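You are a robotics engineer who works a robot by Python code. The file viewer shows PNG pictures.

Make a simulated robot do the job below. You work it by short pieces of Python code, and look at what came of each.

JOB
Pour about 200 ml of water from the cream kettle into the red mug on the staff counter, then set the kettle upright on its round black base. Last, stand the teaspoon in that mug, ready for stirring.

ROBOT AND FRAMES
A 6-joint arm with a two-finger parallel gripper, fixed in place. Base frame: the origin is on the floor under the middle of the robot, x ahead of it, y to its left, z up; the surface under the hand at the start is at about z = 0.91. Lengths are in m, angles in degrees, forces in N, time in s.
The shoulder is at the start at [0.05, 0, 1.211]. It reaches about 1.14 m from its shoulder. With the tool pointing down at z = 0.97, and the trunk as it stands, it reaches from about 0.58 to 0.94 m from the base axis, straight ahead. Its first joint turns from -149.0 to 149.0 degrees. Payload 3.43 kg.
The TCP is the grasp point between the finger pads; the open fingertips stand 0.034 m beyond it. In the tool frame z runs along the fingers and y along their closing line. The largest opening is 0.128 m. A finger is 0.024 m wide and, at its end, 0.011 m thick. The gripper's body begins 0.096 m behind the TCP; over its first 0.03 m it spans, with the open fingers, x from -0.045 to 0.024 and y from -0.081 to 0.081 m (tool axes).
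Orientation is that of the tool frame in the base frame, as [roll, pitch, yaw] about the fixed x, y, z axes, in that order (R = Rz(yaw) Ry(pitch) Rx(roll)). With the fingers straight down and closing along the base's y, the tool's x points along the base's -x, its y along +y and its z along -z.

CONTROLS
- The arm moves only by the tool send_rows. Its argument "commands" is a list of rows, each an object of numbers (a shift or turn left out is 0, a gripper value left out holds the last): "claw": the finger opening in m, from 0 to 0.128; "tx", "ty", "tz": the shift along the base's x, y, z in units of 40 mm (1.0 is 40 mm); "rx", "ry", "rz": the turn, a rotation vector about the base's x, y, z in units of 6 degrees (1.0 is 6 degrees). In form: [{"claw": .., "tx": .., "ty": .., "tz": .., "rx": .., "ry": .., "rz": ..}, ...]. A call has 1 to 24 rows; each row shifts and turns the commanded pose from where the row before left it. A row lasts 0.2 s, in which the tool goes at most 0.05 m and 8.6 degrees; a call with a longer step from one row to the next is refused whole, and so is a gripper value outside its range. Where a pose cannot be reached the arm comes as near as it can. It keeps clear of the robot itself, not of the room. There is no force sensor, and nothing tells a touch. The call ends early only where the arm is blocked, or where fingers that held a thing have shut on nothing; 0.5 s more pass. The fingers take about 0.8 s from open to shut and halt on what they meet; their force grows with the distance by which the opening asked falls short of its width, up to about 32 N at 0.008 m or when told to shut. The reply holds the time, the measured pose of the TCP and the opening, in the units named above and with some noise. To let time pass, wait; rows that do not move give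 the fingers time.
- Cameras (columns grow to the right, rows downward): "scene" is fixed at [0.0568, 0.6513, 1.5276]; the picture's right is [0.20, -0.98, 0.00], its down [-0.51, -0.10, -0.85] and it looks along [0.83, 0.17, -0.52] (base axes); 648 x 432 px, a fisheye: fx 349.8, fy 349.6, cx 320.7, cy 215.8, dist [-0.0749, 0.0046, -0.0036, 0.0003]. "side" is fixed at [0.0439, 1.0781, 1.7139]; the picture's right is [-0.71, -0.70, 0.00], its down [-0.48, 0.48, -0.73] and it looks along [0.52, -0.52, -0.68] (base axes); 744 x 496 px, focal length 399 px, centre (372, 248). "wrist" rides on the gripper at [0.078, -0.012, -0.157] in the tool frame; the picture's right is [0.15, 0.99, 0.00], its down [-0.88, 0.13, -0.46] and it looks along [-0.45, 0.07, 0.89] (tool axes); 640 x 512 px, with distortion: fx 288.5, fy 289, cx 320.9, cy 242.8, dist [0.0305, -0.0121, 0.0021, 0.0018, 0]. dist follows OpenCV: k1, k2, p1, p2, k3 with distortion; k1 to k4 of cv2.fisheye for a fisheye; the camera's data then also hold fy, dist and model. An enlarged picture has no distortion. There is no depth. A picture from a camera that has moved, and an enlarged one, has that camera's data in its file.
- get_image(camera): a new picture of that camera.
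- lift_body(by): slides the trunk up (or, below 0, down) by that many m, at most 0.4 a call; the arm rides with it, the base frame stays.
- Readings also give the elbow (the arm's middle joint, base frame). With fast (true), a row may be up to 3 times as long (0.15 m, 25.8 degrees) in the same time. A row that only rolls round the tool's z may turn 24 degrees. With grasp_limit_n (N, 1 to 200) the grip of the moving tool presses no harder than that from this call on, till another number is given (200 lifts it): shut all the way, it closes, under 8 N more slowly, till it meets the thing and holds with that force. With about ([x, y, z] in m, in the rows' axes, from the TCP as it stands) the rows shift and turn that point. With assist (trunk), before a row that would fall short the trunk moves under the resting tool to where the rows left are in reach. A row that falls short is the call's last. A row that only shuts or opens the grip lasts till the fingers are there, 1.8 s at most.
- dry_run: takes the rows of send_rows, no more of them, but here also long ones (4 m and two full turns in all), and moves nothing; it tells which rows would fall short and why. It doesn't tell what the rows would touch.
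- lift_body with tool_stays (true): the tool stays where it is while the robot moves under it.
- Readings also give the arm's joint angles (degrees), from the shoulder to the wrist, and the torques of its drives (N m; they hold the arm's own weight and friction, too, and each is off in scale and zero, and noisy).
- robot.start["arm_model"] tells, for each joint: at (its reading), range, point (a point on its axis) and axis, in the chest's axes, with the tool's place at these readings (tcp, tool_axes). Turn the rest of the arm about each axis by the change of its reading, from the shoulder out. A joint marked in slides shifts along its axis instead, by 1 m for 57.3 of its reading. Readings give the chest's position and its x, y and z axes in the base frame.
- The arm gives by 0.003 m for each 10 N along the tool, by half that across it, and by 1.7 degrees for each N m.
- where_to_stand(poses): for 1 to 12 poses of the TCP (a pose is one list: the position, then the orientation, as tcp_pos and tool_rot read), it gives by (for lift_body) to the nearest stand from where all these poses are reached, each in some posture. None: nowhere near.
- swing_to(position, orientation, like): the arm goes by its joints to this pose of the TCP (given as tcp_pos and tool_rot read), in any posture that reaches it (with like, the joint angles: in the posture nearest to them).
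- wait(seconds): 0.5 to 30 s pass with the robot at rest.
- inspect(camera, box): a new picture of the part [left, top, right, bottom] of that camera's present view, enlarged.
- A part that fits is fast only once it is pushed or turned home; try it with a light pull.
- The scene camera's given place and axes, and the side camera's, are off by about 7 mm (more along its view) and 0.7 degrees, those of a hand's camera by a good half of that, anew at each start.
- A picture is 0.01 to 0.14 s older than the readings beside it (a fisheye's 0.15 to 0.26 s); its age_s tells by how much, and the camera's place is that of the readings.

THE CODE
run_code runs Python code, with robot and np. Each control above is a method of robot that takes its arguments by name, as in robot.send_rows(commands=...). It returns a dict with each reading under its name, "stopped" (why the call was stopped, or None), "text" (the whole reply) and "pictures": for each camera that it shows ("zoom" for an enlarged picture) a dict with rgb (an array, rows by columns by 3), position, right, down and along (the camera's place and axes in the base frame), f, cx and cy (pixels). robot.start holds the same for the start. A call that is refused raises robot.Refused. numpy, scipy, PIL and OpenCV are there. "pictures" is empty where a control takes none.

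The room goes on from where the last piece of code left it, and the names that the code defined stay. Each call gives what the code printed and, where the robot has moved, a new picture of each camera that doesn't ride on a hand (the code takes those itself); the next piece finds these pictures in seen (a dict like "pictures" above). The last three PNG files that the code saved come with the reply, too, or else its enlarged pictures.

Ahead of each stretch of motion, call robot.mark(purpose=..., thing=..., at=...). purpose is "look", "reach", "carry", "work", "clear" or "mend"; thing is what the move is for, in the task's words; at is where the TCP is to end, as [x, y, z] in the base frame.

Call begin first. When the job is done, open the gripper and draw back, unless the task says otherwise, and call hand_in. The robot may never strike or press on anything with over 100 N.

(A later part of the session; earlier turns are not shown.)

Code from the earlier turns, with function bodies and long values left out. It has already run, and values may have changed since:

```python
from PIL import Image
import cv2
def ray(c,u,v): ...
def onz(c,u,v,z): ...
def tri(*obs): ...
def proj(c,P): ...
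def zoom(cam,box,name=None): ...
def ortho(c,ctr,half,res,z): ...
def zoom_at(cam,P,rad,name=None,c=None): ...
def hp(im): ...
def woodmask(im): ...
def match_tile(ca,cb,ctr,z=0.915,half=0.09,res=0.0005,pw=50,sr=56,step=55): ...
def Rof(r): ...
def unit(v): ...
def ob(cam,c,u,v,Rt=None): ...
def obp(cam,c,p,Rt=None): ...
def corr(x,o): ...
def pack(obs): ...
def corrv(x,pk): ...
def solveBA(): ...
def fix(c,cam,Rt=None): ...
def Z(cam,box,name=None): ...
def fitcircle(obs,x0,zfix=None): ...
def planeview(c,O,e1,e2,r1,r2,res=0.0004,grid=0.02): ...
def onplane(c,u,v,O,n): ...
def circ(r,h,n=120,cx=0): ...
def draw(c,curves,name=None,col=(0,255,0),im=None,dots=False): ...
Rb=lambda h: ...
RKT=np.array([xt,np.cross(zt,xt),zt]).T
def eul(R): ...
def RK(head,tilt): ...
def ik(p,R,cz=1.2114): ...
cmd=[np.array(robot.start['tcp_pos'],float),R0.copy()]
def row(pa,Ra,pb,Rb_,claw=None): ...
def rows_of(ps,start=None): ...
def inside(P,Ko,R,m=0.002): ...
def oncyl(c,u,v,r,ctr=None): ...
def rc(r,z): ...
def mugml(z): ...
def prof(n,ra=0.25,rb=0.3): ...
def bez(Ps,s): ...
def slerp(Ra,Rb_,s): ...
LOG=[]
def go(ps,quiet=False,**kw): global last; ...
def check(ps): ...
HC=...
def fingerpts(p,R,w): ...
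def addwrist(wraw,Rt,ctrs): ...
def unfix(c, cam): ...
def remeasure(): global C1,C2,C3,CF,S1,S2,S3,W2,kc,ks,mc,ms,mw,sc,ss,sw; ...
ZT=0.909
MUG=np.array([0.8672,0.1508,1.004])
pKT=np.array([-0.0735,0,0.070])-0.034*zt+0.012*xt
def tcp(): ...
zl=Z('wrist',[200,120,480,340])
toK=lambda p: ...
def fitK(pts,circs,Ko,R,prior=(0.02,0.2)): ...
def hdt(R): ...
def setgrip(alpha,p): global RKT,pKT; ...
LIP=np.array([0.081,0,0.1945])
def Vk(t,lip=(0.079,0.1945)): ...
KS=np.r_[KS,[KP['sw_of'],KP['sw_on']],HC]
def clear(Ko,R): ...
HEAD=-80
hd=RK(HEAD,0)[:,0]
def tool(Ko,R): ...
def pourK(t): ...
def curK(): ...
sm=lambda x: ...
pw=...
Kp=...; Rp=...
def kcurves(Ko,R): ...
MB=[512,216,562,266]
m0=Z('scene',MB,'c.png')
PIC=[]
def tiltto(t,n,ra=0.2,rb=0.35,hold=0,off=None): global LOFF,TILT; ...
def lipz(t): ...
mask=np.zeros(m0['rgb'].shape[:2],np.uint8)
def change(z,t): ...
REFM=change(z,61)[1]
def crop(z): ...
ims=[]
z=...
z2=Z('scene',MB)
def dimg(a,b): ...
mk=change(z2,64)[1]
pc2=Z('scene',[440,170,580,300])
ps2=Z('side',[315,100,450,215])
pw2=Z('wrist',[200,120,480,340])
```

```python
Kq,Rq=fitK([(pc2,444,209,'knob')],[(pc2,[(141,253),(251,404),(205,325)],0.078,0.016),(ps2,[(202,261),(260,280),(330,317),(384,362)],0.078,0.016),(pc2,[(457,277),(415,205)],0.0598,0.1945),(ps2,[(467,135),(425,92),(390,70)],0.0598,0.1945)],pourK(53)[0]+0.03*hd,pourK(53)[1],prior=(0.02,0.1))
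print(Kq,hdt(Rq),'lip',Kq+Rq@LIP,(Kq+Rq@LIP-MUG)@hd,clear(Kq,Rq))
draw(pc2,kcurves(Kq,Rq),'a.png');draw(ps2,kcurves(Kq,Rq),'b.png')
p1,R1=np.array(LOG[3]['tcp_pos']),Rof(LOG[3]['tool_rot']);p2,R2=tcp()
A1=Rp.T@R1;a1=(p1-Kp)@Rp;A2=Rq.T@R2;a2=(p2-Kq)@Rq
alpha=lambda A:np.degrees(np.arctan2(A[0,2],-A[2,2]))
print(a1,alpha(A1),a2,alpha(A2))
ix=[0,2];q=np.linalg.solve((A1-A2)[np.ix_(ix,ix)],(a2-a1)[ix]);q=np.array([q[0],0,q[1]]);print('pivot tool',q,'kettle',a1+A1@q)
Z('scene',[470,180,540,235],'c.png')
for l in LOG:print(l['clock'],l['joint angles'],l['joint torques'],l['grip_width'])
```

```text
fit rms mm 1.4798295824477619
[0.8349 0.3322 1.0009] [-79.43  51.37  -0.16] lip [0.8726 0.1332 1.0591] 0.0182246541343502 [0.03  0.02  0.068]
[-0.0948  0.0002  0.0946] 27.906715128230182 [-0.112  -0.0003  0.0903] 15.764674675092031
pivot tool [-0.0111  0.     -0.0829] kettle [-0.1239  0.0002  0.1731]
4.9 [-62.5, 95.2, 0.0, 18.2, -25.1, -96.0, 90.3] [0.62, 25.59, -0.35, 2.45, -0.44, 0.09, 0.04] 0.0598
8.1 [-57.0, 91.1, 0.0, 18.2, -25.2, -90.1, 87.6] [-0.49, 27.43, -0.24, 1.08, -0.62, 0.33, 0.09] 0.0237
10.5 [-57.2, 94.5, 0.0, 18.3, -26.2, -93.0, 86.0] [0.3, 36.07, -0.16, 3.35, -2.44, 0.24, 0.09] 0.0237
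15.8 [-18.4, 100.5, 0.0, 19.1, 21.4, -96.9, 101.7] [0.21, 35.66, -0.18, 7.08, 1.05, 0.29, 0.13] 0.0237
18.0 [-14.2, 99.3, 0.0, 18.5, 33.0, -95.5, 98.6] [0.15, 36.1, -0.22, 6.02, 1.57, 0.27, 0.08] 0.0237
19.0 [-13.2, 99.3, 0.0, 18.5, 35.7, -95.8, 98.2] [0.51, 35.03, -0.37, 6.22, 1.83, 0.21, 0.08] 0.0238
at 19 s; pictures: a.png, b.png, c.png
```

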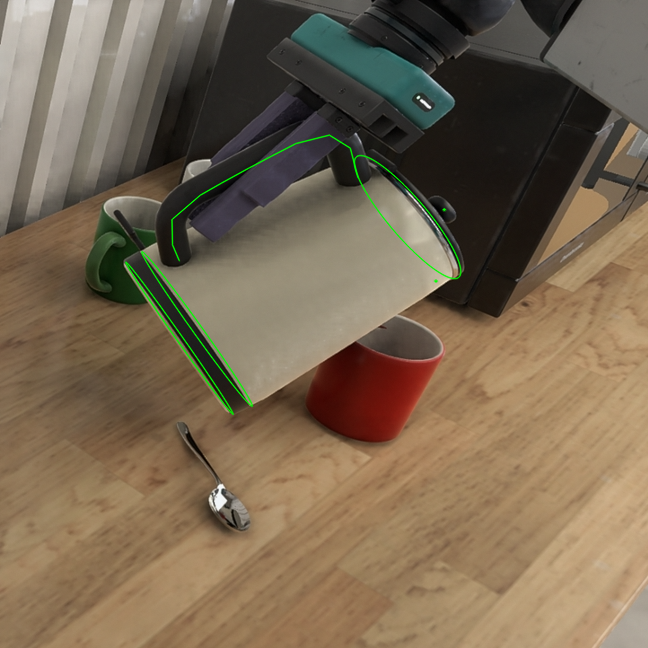

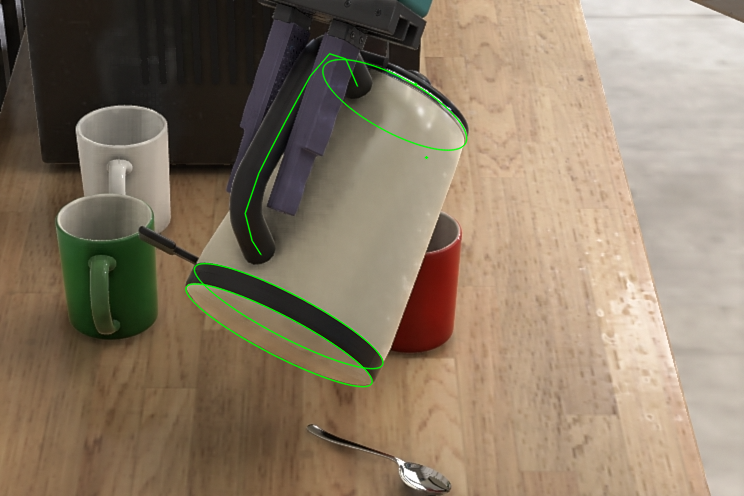

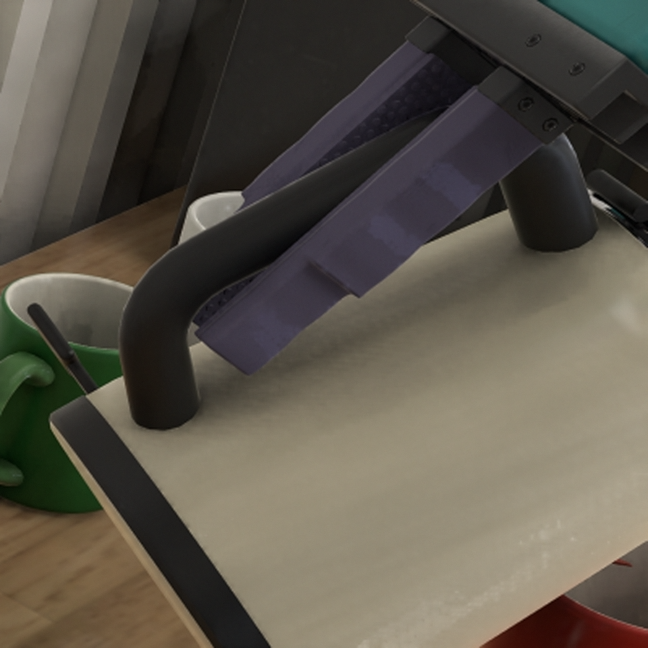

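```python
PIV=np.array([-0.121,0,0.17])
def hang(Ko,R):
    h,t,_=hdt(R)
    if t<=49: return Ko,R
    R2=RK(h,49+(t-49)*0.16);return Ko+R@PIV-R2@PIV,R2
K1=np.array([0.755,0.435,ZT]);H1=-57
Ks,Rs_=pourK(64);s=prof(17,0.2,0.35)
a=Ks+Rs_@PIV;b=K1+[0,0,0.014]+RK(H1,0)@PIV
P=bez([a,a-0.12*hd+[0,0,0.005],b+0.07*RK(H1,0)[:,0]+[0,0,0.075],b],s)
ps=[]
for p,si in zip(P,s):
    R=RK(HEAD+(H1-HEAD)*si**1.3,64*(1-si)-0.3*si);Ko=p-R@PIV;ps.append(tool(Ko,R));print(hdt(R),Ko,clear(*hang(Ko,R)),ik(*ps[-1]))
check(ps)
```

```text
[-79.96  63.54  -0.  ] [0.8282 0.3746 1.0166] [0.029 0.02  0.068] [13.327  9.188  0.844 35.47  95.594]
[-79.63  61.33  -0.  ] [0.8265 0.3787 1.0133] [0.029 0.027 0.071] [14.509  9.412  0.846 33.21  95.625]
[-78.71  56.99   0.  ] [0.822  0.3861 1.0067] [0.029 0.038 0.077] [16.838  9.754  0.849 28.809 95.888]
[-77.36  51.85   0.  ] [0.8149 0.3936 0.999 ] [0.027 0.049 0.088] [19.619  9.997  0.852 23.617 96.373]
[-75.83  46.7    0.  ] [0.8066 0.3998 0.9914] [0.024 0.062 0.098] [22.408 10.061  0.854 18.447 96.944]
[-74.15  41.56   0.  ] [0.7977 0.4049 0.9839] [0.022 0.077 0.107] [25.197  9.942  0.854 13.298 97.529]
[-72.35  36.42  -0.  ] [0.7888 0.4089 0.9766] [0.02  0.093 0.117] [27.974  9.639  0.854  8.167 98.075]
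[-70.44  31.28   0.  ] [0.7802 0.4123 0.9694] [0.019 0.108 0.127] [30.731  9.145  0.853  3.052 98.536]
[-68.44  26.13   0.  ] [0.7723 0.4153 0.9623] [0.018 0.124 0.137] [33.455  8.455  0.852 -2.047 98.876]
[-66.36  20.99   0.  ] [0.7655 0.4181 0.9553] [0.018 0.14  0.147] [36.131  7.565  0.851 -7.128 99.063]
[-64.21  15.85   0.  ] [0.76   0.4211 0.9482] [0.017 0.156 0.156] [ 38.741   6.466   0.85  -12.189  99.069]
[-62.01  10.77   0.  ] [0.7562 0.4245 0.9409] [0.017 0.17  0.165] [ 41.227   5.171   0.849 -17.161  98.876]
[-60.03   6.32   0.  ] [0.7545 0.428  0.9343] [0.017 0.18  0.17 ] [ 43.31    3.86    0.849 -21.509  98.526]
[-58.51   2.97   0.  ] [0.7544 0.431  0.929 ] [0.016 0.182 0.171] [ 44.8     2.767   0.85  -24.77   98.145]
[-57.56   0.92   0.  ] [0.755  0.433  0.9257] [0.015 0.184 0.171] [ 45.676   2.05    0.851 -26.771  97.858]
[-57.13  -0.02  -0.  ] [0.7553 0.434  0.9241] [0.015 0.185 0.171] [ 46.063   1.713   0.851 -27.68   97.714]
[-57.   -0.3   0. ] [0.7555 0.4343 0.9236] [0.014 0.185 0.171] [ 46.179   1.61    0.851 -27.955  97.668]
max step 0.022169601722499856 5.5765745683404795 every row is in reach
at 19 s; pictures: scene, side
```

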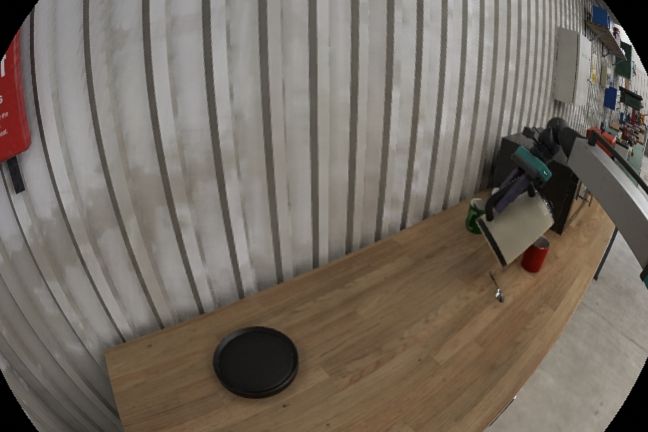

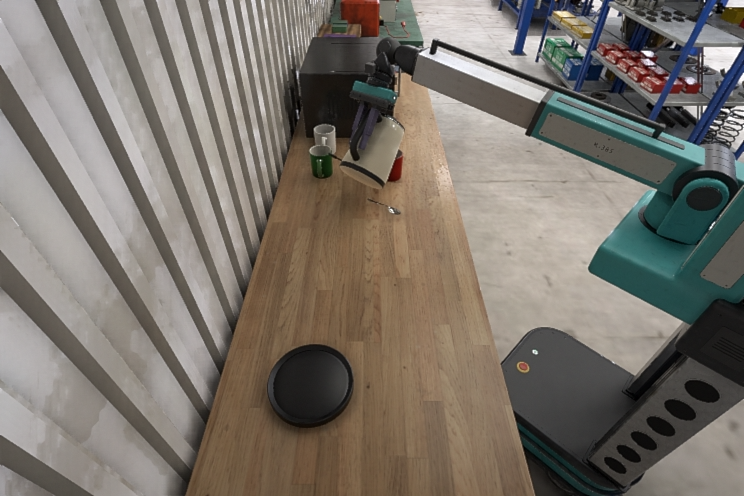

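```python
P=bez([a,a-0.12*hd+[0,0,0.03],b+0.06*RK(H1,0)[:,0]+[0,0,0.095],b],s)
ps=[];cl=[]
for p,si in zip(P,s):
    R=RK(HEAD+(H1-HEAD)*si**1.3,64*(1-si)-0.3*si);Ko=p-R@PIV;ps.append(tool(Ko,R));cl.append(clear(*hang(Ko,R)))
print(np.array(cl).T)
if check(ps):
    robot.mark(purpose='mend',thing='cream kettle, set down to grip the handle lower',at=(ps[-1][0]-[0,0,0.014]).tolist())
    go(ps)
    pw3=Z('wrist',[200,120,480,340]);Image.fromarray(np.hstack([zl['rgb'],pw3['rgb']])).save('c.png')
    pc3=Z('scene',[390,180,530,310]);ps3=Z('side',[280,135,415,250])
    draw(pc3,kcurves(*curK()),'a.png');draw(ps3,kcurves(*curK()),'b.png')
```

```text
[[0.029 0.032 0.036 0.038 0.038 0.037 0.037 0.035 0.033 0.031 0.028 0.025
  0.021 0.018 0.016 0.015 0.014]
 [0.021 0.029 0.044 0.059 0.075 0.092 0.108 0.123 0.138 0.153 0.166 0.176
  0.183 0.184 0.185 0.185 0.185]
 [0.068 0.071 0.079 0.091 0.103 0.113 0.124 0.135 0.145 0.154 0.162 0.169
  0.173 0.172 0.172 0.171 0.171]]
max step 0.022719799809140913 5.5765745683404795 every row is in reach
clock: 23.4
tcp_pos: [0.7011, 0.5158, 1.0182]
tool_rot: [-180.0, 28.8, 122.9]
grip_width: 0.0237
joint angles: [-46.3, 91.6, 0.0, 19.0, -28.2, -97.8, 101.1]
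joint torques: [0.33, 35.21, -0.51, 1.3, -2.58, -0.54, 0.14]
elbow: [0.5697, 0.5446, 1.2316]
joints allow a turn about the tool's z of: [70.0, -90.0]
trunk travel left (down, up): [-0.686, 0.024]
chest position: [0.001, -0.0002, 1.2109]
chest axes: [[1.0, 0.0, -0.0008], [0.0, 1.0, -0.0006], [0.0008, 0.0006, 1.0]]
err [-0.0021  0.0002 -0.0009] [-0.25 -0.16 -0.1 ] stopped None
at 23 s; pictures: scene, side, c.png, a.png, b.png
```

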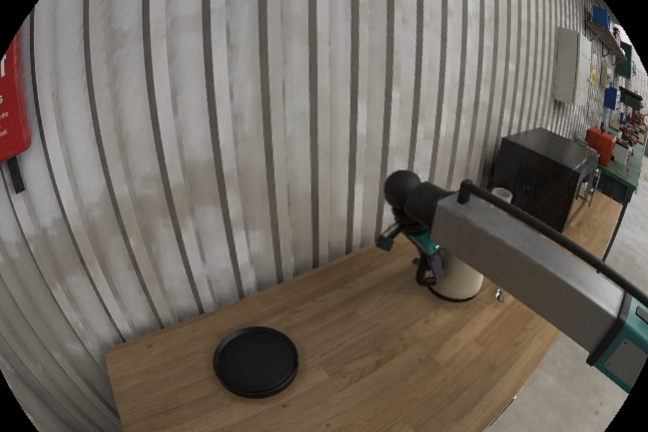

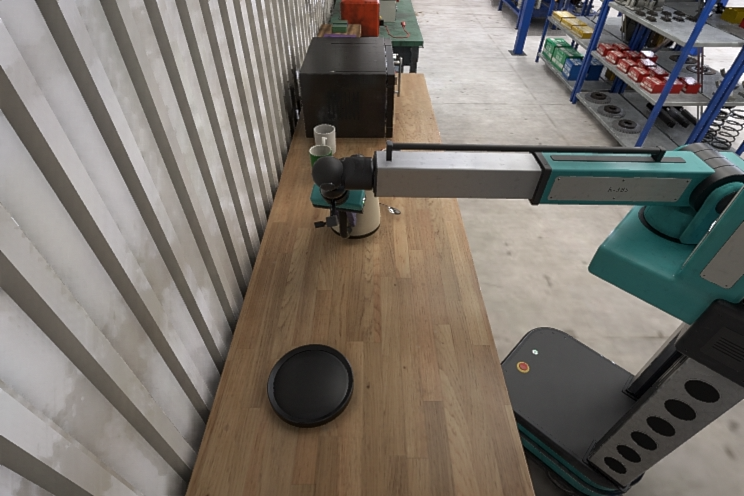

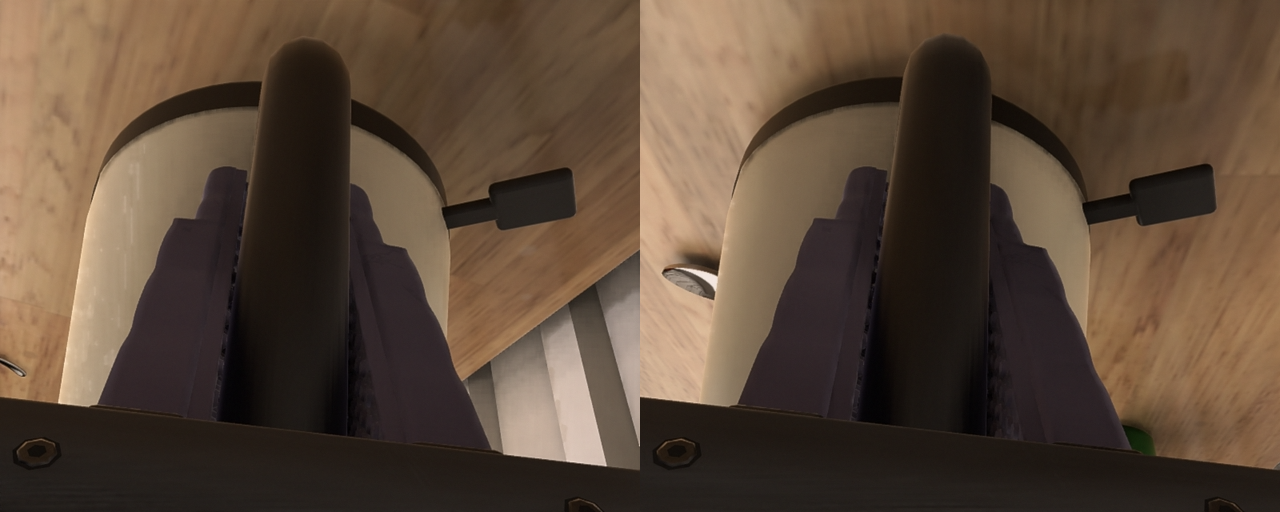

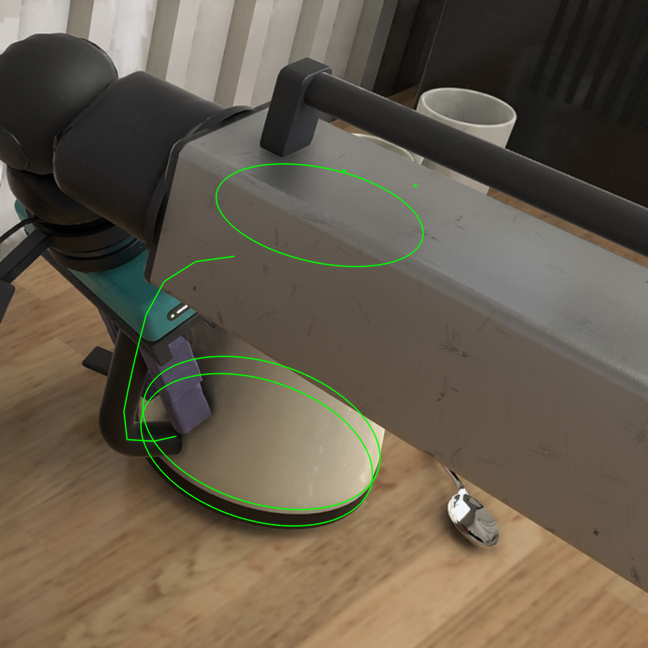

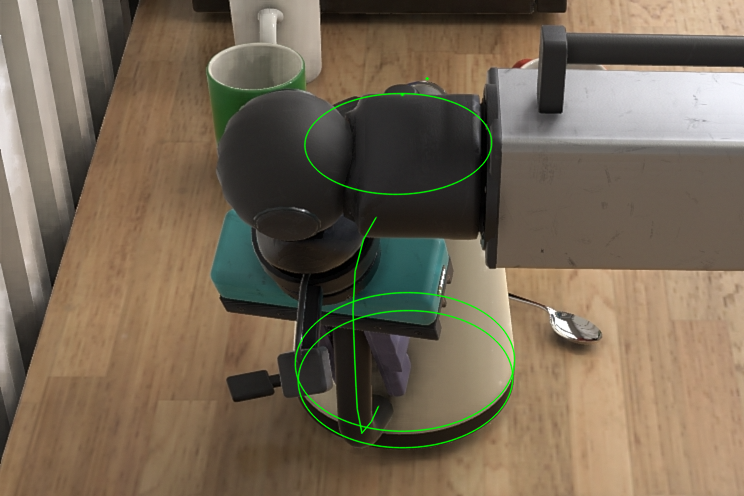

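```python
p0,Rc=cmd[0].copy(),cmd[1].copy();h1=RK(H1,0)[:,0]
ps=[(p0+[0,0,-0.0155*si],Rc) for si in prof(5,0,0.6)]
ps+=[ps[-1],(ps[-1][0],Rc,0.042)]
go(ps)
pw4=Z('wrist',[200,120,480,340],'c.png');pc4=Z('scene',[405,240,495,315],'a.png');ps4=Z('side',[305,190,395,250],'b.png')
```

```text
clock: 25.9
tcp_pos: [0.7029, 0.5176, 1.0037]
tool_rot: [179.8, 28.6, 122.7]
grip_width: 0.0416
joint angles: [-46.3, 90.6, 0.0, 19.0, -28.0, -96.7, 101.6]
joint torques: [0.42, 25.5, -0.33, 0.15, -0.49, -0.09, 0.11]
elbow: [0.5686, 0.5425, 1.2181]
joints allow a turn about the tool's z of: [70.0, -90.0]
trunk travel left (down, up): [-0.686, 0.024]
chest position: [-0.0001, 0.0006, 1.2111]
chest axes: [[1.0, 0.0, 0.0], [0.0, 1.0, -0.0002], [0.0, 0.0002, 1.0]]
err [-0.0003  0.002   0.0001] [ 0.01 -0.2  -0.2 ] stopped None
at 26 s; pictures: scene, side, c.png, a.png, b.png
```

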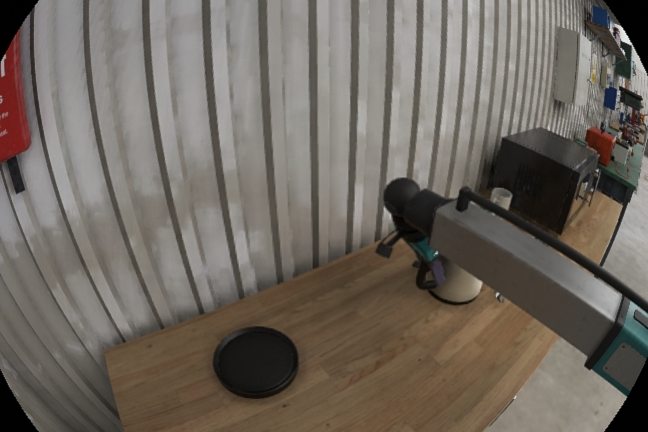

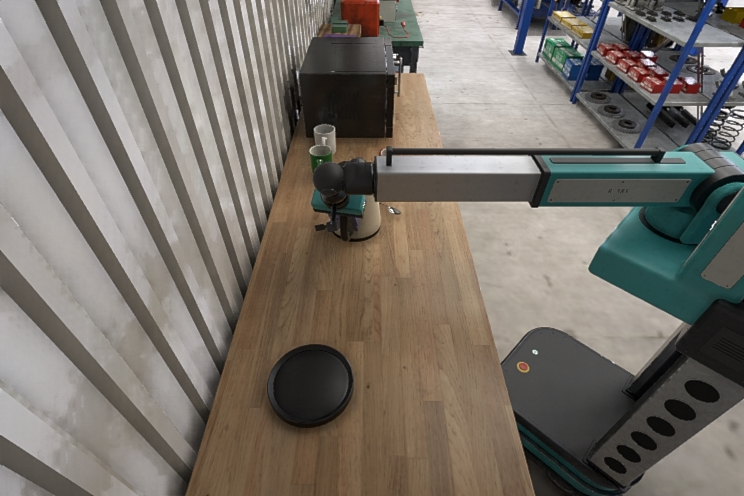

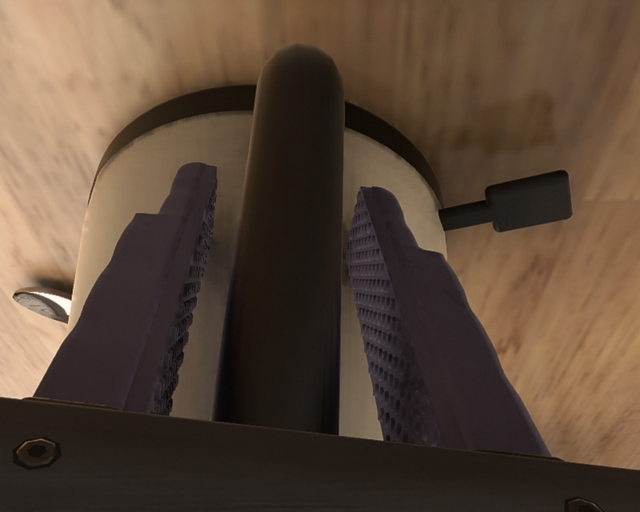

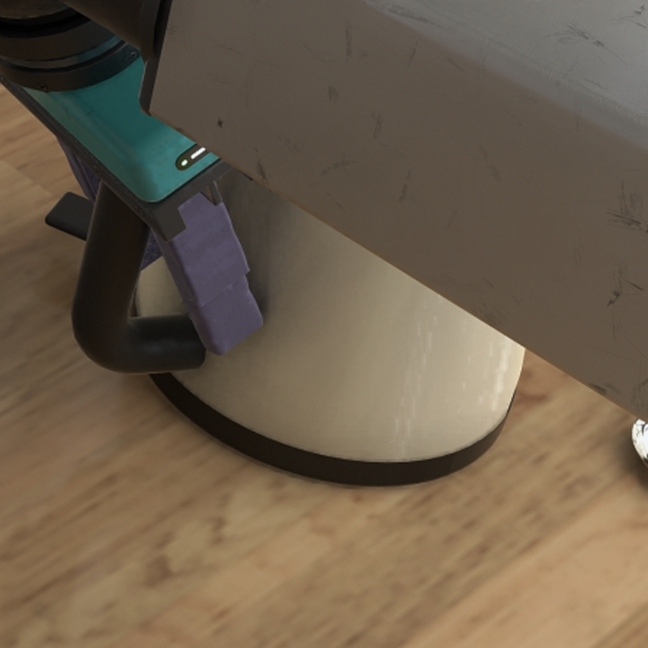

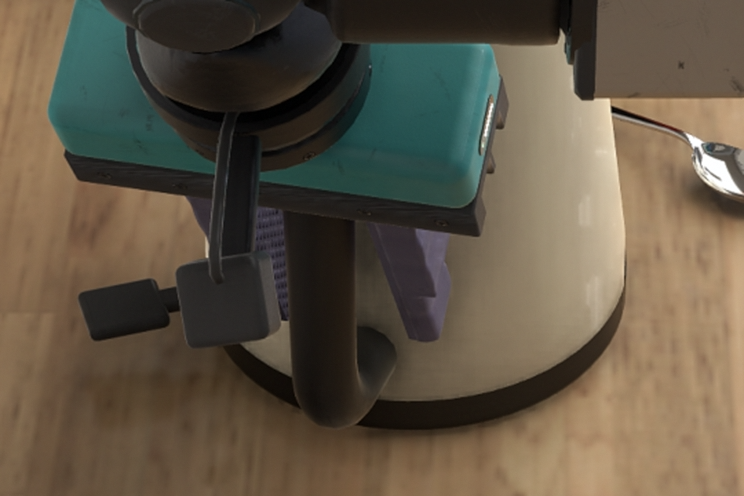

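```python
Kn,Rn=fitK([(pw4,571,217,'sw_of'),(pw4,496,232,'sw_if'),(pw4,488,187,'sw_in'),(pw4,567,170,'sw_on'),(pw4,302,44,'hb'),(ps4,79,293,'sw_of'),(ps4,153,279,'sw_if'),(ps4,169,320,'sw_in'),(ps4,93,336,'sw_on')],
 [(pw4,[(250,111),(190,119),(130,152),(355,130),(410,166)],0.078,0.016),(pc4,[(200,403),(270,441),(370,462),(450,451),(495,425)],0.078,0.016),(ps4,[(400,401),(480,393),(550,366),(605,318),(270,366)],0.078,0.016)],K1,RK(H1,0),prior=(0.01,0.01))
print(Kn,hdt(Rn));p,R=tcp();print((p-Kn)@Rn,alpha(Rn.T@R))
K1=np.r_[Kn[:2],ZT];H1=float(hdt(Rn)[0]);RK1=RK(H1,0)
for u,v in[(110,260),(103,310),(112,335),(140,345),(175,343),(195,342)]:print((onplane(pc4,u,v,K1,RK1[:,1])-K1)@RK1)
a_=np.radians(46);z_=np.array([np.sin(a_),0,-np.cos(a_)]);x_=-np.array([np.cos(a_),0,np.sin(a_)])
pN=np.array([-0.0755,0,0.042])-0.034*z_+0.012*x_;print(pN)
fo=np.array([pN+a*z_+b*x_+[0,-0.012,0] for a,b in[(0.034,-.012),(0.034,.012),(-0.07,.012),(-0.07,-.012),(0.034,-.012)]])
draw(pc4,kcurves(K1,RK1)+[K1+fo@RK1.T],'a.png');draw(pw4,kcurves(K1,RK1)[:2]+[K1+HC[3:]@RK1.T],'b.png')
print(ik(K1+RK1@pN,RK1@np.array([x_,np.cross(z_,x_),z_]).T))
```

```text
fit rms mm 0.5632794133028661
[0.7582 0.4317 0.9066] [-56.51  -0.55   0.5 ]
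[-0.1012  0.0021  0.0981] 28.05176869462049
[-0.1287 -0.      0.0959]
[-0.1272 -0.      0.0689]
[-0.1198 -0.      0.0526]
[-0.1035  0.      0.0412]
[-0.0844 -0.      0.0353]
[-0.0733 -0.      0.0319]
[-0.1083  0.      0.057 ]
[ 50.56   -4.913   0.87  -44.076  98.678]
at 26 s; pictures: a.png, b.png
```

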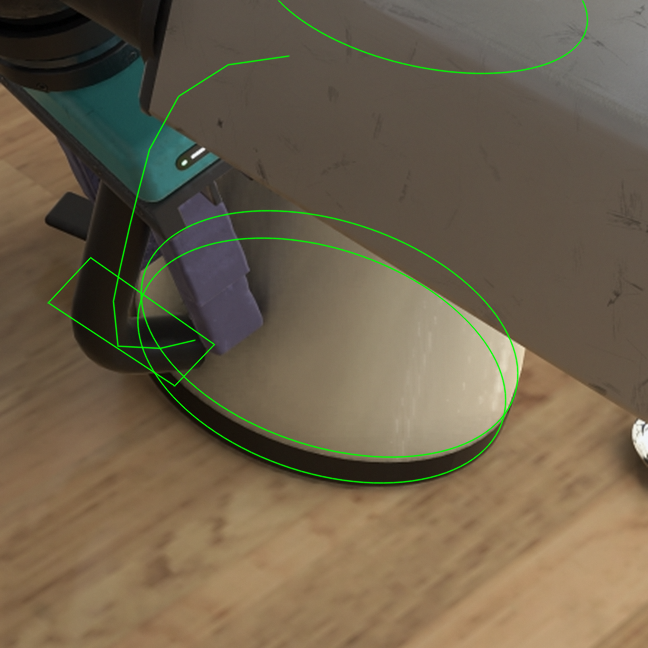

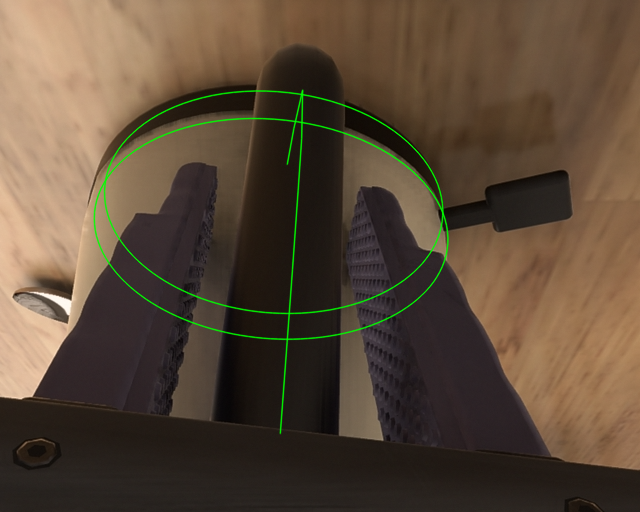

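```python
Kn,Rn=fitK([(pw4,571,217,'sw_of'),(pw4,496,232,'sw_if'),(pw4,488,187,'sw_in'),(pw4,567,170,'sw_on'),(pw4,302,44,'hb'),(ps4,79,293,'sw_of'),(ps4,153,279,'sw_if'),(ps4,169,320,'sw_in'),(ps4,93,336,'sw_on')],
 [(pw4,[(250,111),(190,119),(130,152),(355,130),(410,166)],0.078,0.016),(pc4,[(200,403),(270,441),(370,462),(450,451),(495,425)],0.078,0.016),(ps4,[(400,401),(480,393),(550,366),(605,318),(270,366)],0.078,0.016)],K1,RK(H1,0),prior=(np.array([0.01,0.01,1e-5]),np.array([1e-5,1e-5,0.1])))
print(Kn,hdt(Rn));p,R=tcp();print((p-Kn)@Rn,alpha(Rn.T@R),'tip corner',(p+R@[-0.012,0,0.034]-Kn)@Rn)
K1=np.r_[Kn[:2],ZT];H1=float(hdt(Rn)[0]);RK1=RK(H1,0)
for u,v in[(110,260),(103,310),(112,335),(140,345),(175,343),(195,342)]:print((onplane(pc4,u,v,K1,RK1[:,1])-K1)@RK1)
draw(pc4,kcurves(K1,RK1)+[K1+fo@RK1.T],'a.png');draw(pw4,kcurves(K1,RK1)[:2]+[K1+HC[3:]@RK1.T],'b.png')
```

```text
fit rms mm 0.6725709974394084
[0.7554 0.4333 0.909 ] [-56.77  -0.     0.  ]
[-0.0992  0.0023  0.0947] 28.600593835676204 tip corner [-0.0724  0.0021  0.0706]
[-0.1267 -0.      0.097 ]
[-0.1252  0.      0.07  ]
[-0.1178  0.      0.0538]
[-0.1017 -0.      0.0424]
[-0.0827 -0.      0.0367]
[-0.0717 -0.      0.0333]
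at 26 s; pictures: a.png, b.png
```

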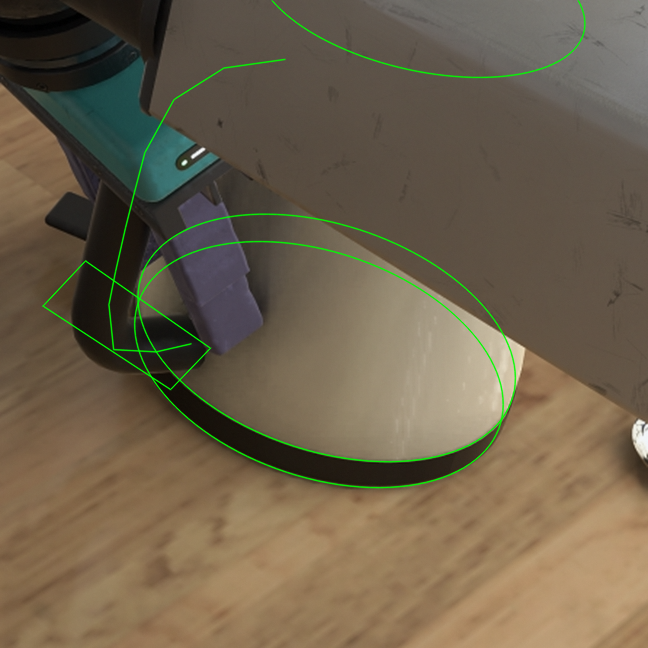

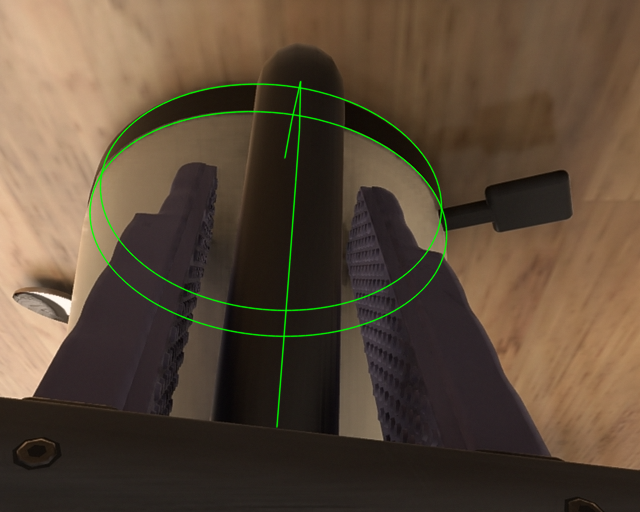

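```python
TC=np.array([-0.012,0,0.034])
c0=cmd[0]+cmd[1]@TC;c1=K1+RK1@np.array([-0.0752,0,0.043])
setgrip(46,np.array([-0.0752,0,0.043])-0.034*z_+0.012*x_)
s=prof(8,0.25,0.45);Pc=bez([c0,c0+RK1@[-0.009,0,-0.004],c1+RK1@[-0.008,0,0.005],c1],s);Rs=slerp(cmd[1],RK1@RKT,s)
ps=[(c-R@TC,R) for c,R in zip(Pc,Rs)];ps.append((ps[-1][0],ps[-1][1],0.0))
if check(ps):
    robot.mark(purpose='mend',thing='cream kettle, gripped lower on the handle',at=ps[-1][0].tolist())
    go(ps);p,R=tcp();print((p-K1)@RK1,alpha(RK1.T@R),pKT)
    pw5=Z('wrist',[200,120,480,340],'c.png');pc5=Z('scene',[390,225,495,315],'a.png');ps5=Z('side',[295,170,400,250],'b.png')
```

```text
max step 0.008077175190694959 3.295997423125658 every row is in reach
clock: 28.6
tcp_pos: [0.6957, 0.5234, 0.9667]
tool_rot: [179.8, 46.1, 123.2]
grip_width: 0.0232
joint angles: [-50.8, 85.1, 0.0, 20.0, -44.1, -98.9, 105.8]
joint torques: [0.18, 24.7, -0.32, -3.1, -0.59, -0.5, 0.11]
elbow: [0.5344, 0.5933, 1.1463]
joints allow a turn about the tool's z of: [60.0, -80.0]
trunk travel left (down, up): [-0.686, 0.024]
chest position: [-0.0002, 0.0005, 1.2111]
chest axes: [[1.0, 0.0, 0.0], [0.0, 1.0, -0.0001], [0.0, 0.0001, 1.0]]
err [-0.0005 -0.0003 -0.0003] [-0.01 -0.17  0.11] stopped None
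[-0.108  -0.0006  0.0577] 46.10006868897948 [-0.108  0.     0.058]
at 29 s; pictures: scene, side, c.png, a.png, b.png
```

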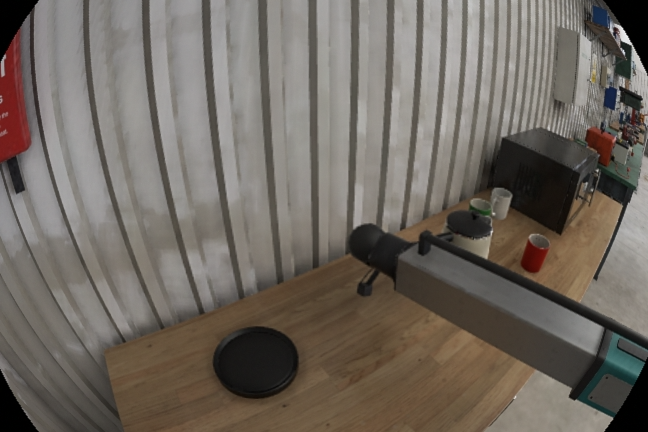

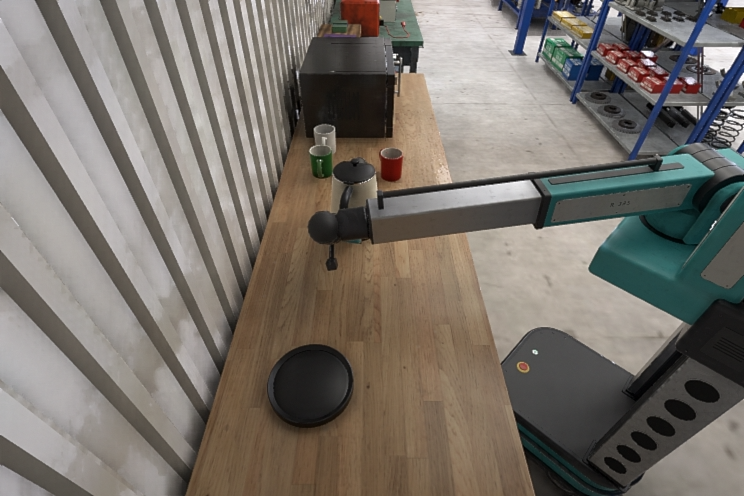

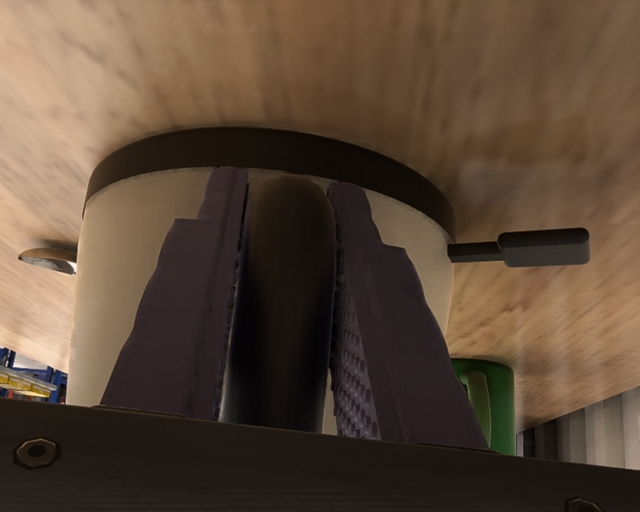

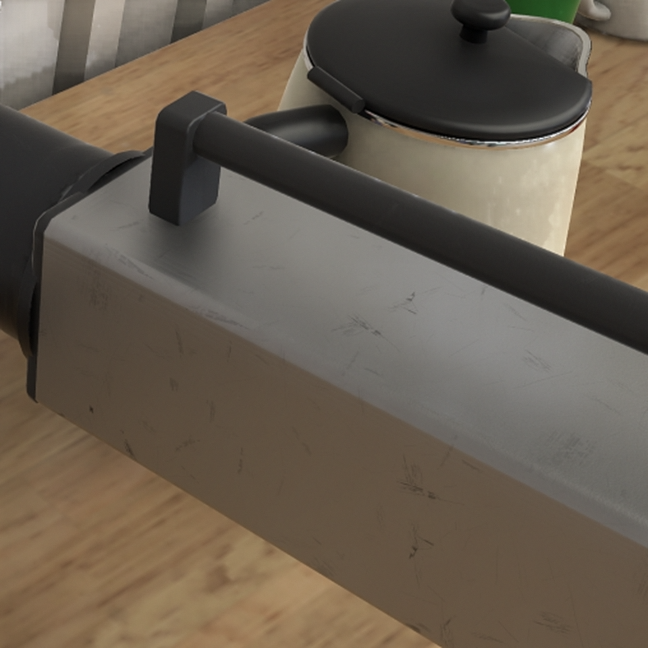

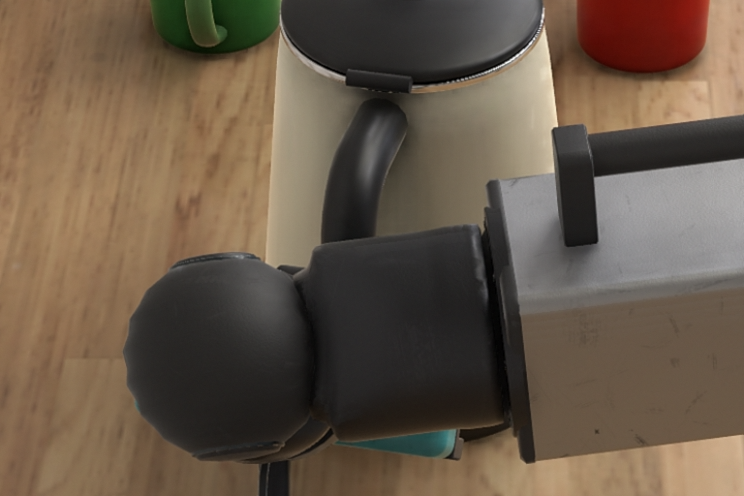

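```python
TB_S=[315,125,395,195];TB_C=[435,175,515,245]
t5s=Z('side',TB_S);t5c=Z('scene',TB_C)
robot.mark(purpose='carry',thing='cream kettle',at=tool(*pourK(50))[0].tolist())
p0=cmd[0].copy()
ps=[(p0+[0,0,0.055*si],RK(H1,-1.5*si)@RKT) for si in prof(7,0.45,0.4)]
go(ps)
pw6=Z('wrist',[200,120,480,340]);Image.fromarray(np.hstack([pw5['rgb'],pw6['rgb']])).save('c.png')
t6s=Z('side',TB_S);t6c=Z('scene',TB_C)
Image.fromarray(np.hstack([draw(t5s,kcurves(K1,RK1)),draw(t6s,kcurves(*curK()))])).save('a.png')
Image.fromarray(np.hstack([draw(t5c,kcurves(K1,RK1)),draw(t6c,kcurves(*curK()))])).save('b.png')
```

```text
clock: 30.5
tcp_pos: [0.6957, 0.525, 1.0212]
tool_rot: [179.8, 47.3, 123.1]
grip_width: 0.0232
joint angles: [-51.1, 88.6, 0.0, 20.0, -45.6, -102.0, 103.5]
joint torques: [-0.78, 32.18, -0.32, -1.27, -2.45, -0.68, 0.15]
elbow: [0.5326, 0.5969, 1.1881]
joints allow a turn about the tool's z of: [60.0, -70.0]
trunk travel left (down, up): [-0.686, 0.024]
chest position: [0.0, 0.0007, 1.2107]
chest axes: [[1.0, 0.0, -0.0005], [0.0, 1.0, -0.0004], [0.0005, 0.0004, 1.0]]
err [-0.0005  0.0013 -0.0008] [ 0.24 -0.    0.02] stopped None
at 30 s; pictures: scene, side, c.png, a.png, b.png
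```

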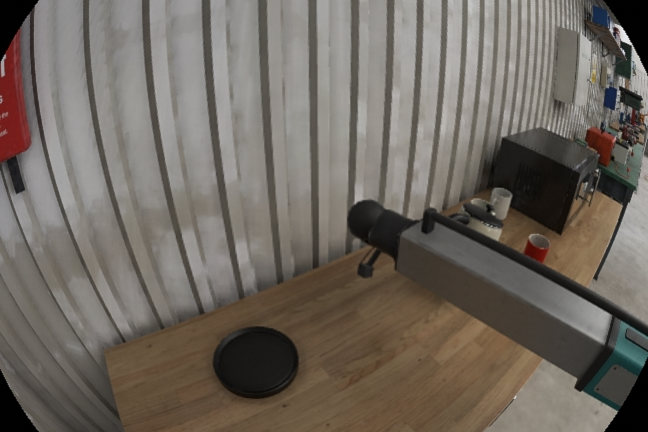

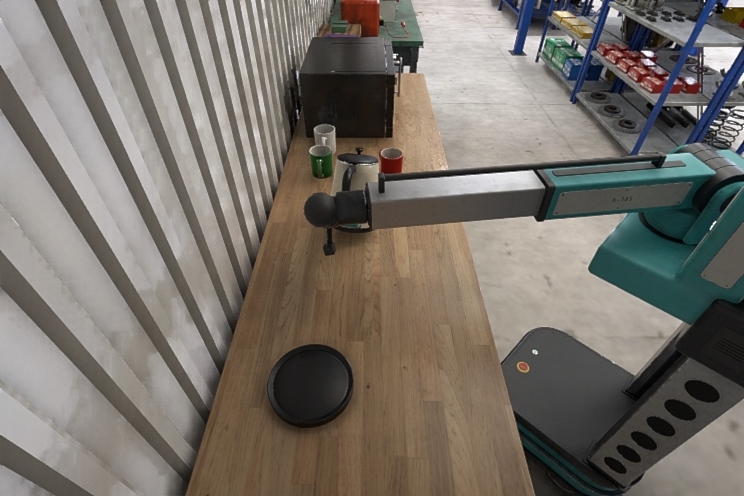

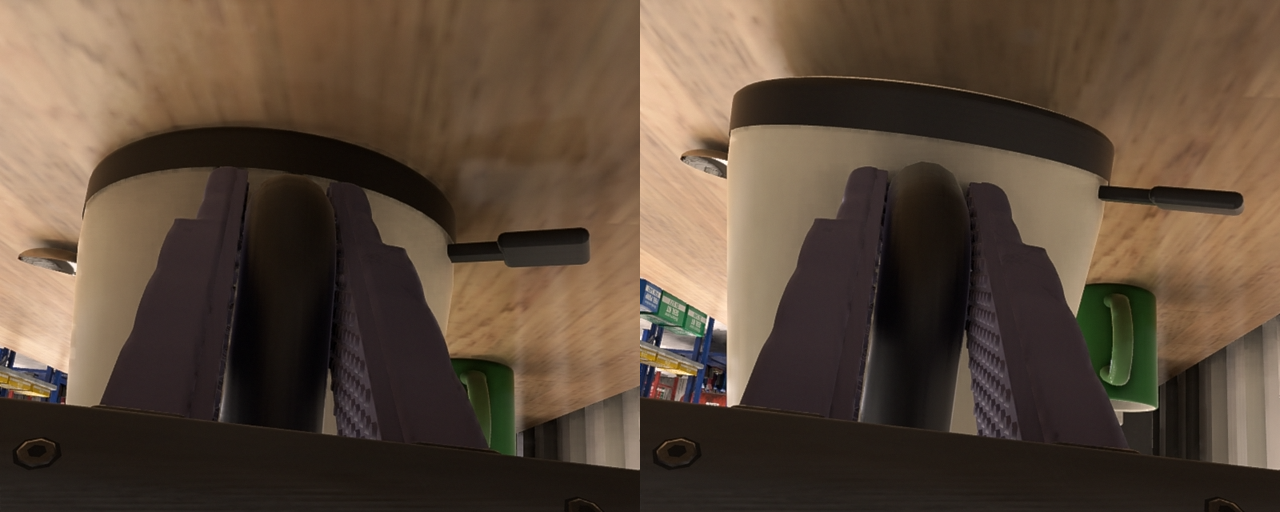

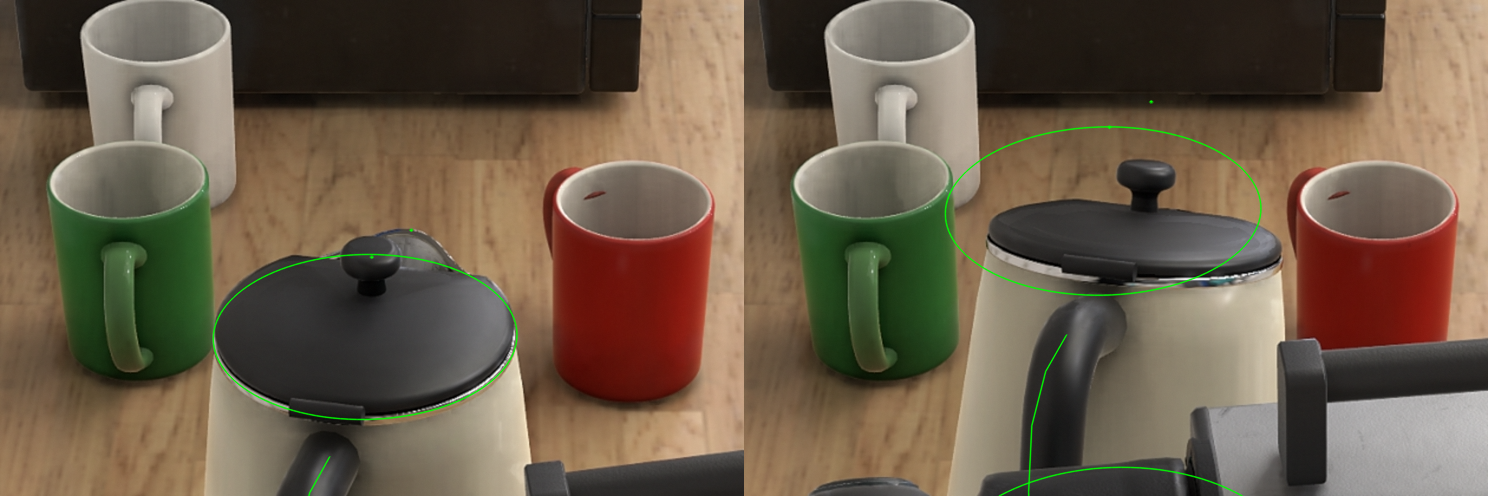

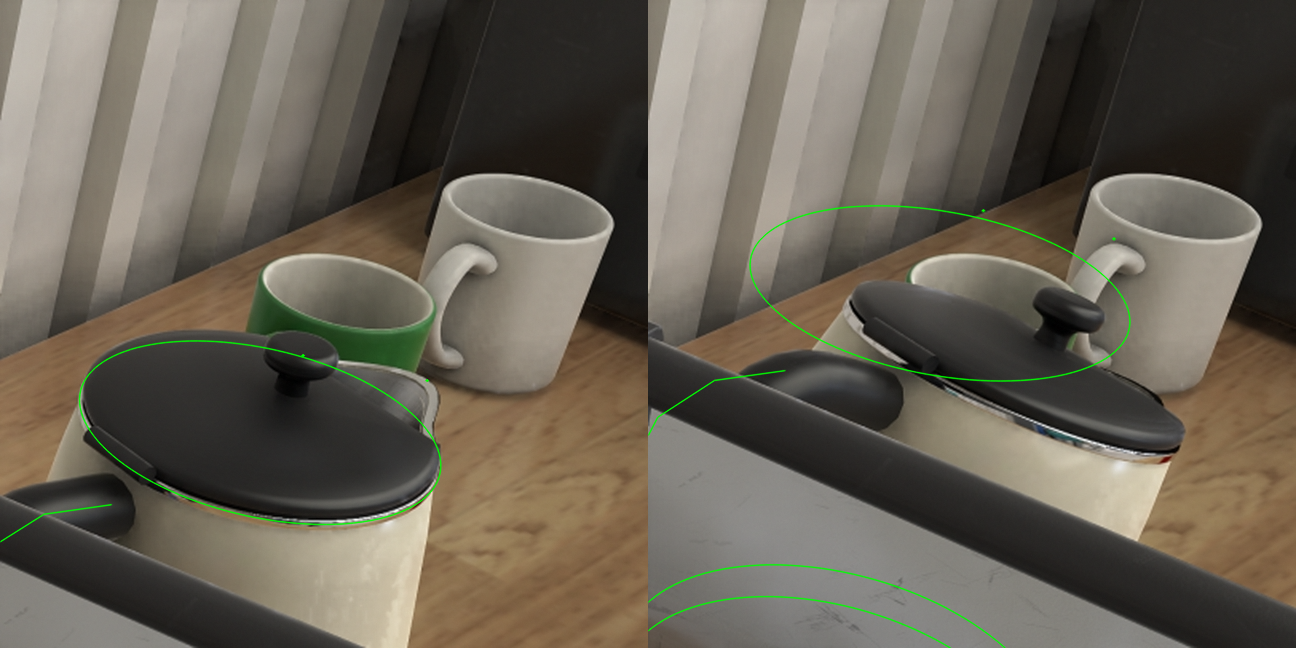

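```python
K6,R6=fitK([(t6s,1146-744,175,'knob'),(t6c,1069-648,309,'knob'),(t6s,1063-744,264,'hL'),(t6s,1137-744,270,'hR'),(t6c,868-648,326,'hL'),(t6c,935-648,365,'hR')],
 [(pw6,[(95,127),(160,125),(260,131),(380,157),(460,177)],0.078,0.016),(t6s,[(986-744,243),(1030-744,268),(1200-744,284),(1282-744,260)],0.0598,0.1945),(t6c,[(846-648,300),(1000-648,408),(1100-648,447),(1178-648,452)],0.0598,0.1945)],K1+[0,0,0.025],RK(H1,18),prior=(0.02,0.2))
print(K6,hdt(R6),clear(K6,R6));p,R=tcp();A=R6.T@R;a=(p-K6)@R6;print(a,alpha(A),'tip corners',a+A@[-0.012,0,0.034],a+A@[0.012,0,0.034])
q=np.linalg.solve((RKT-A)[np.ix_(ix,ix)],(a-pKT)[ix]);q=np.array([q[0],0,q[1]]);print('pivot tool',q,'kettle',a+A@q)
draw(t6s,kcurves(K6,R6),'a.png');draw(t6c,kcurves(K6,R6),'b.png');draw(pw6,kcurves(K6,R6)[:2]+[K6+HC[3:]@R6.T],'c.png')
```

```text
fit rms mm 0.9915710939989938
[0.7447 0.4466 0.9328] [-57.06  18.43  -0.42] [-0.001  0.169  0.171]
[-0.1157  0.0011  0.0546] 65.7301544255722 tip corners [-0.0798  0.0013  0.0516] [-0.0896  0.0014  0.0297]
pivot tool [0.0131 0.     0.0207] kettle [-0.1022  0.0013  0.0341]
at 30 s; pictures: a.png, b.png, c.png
```

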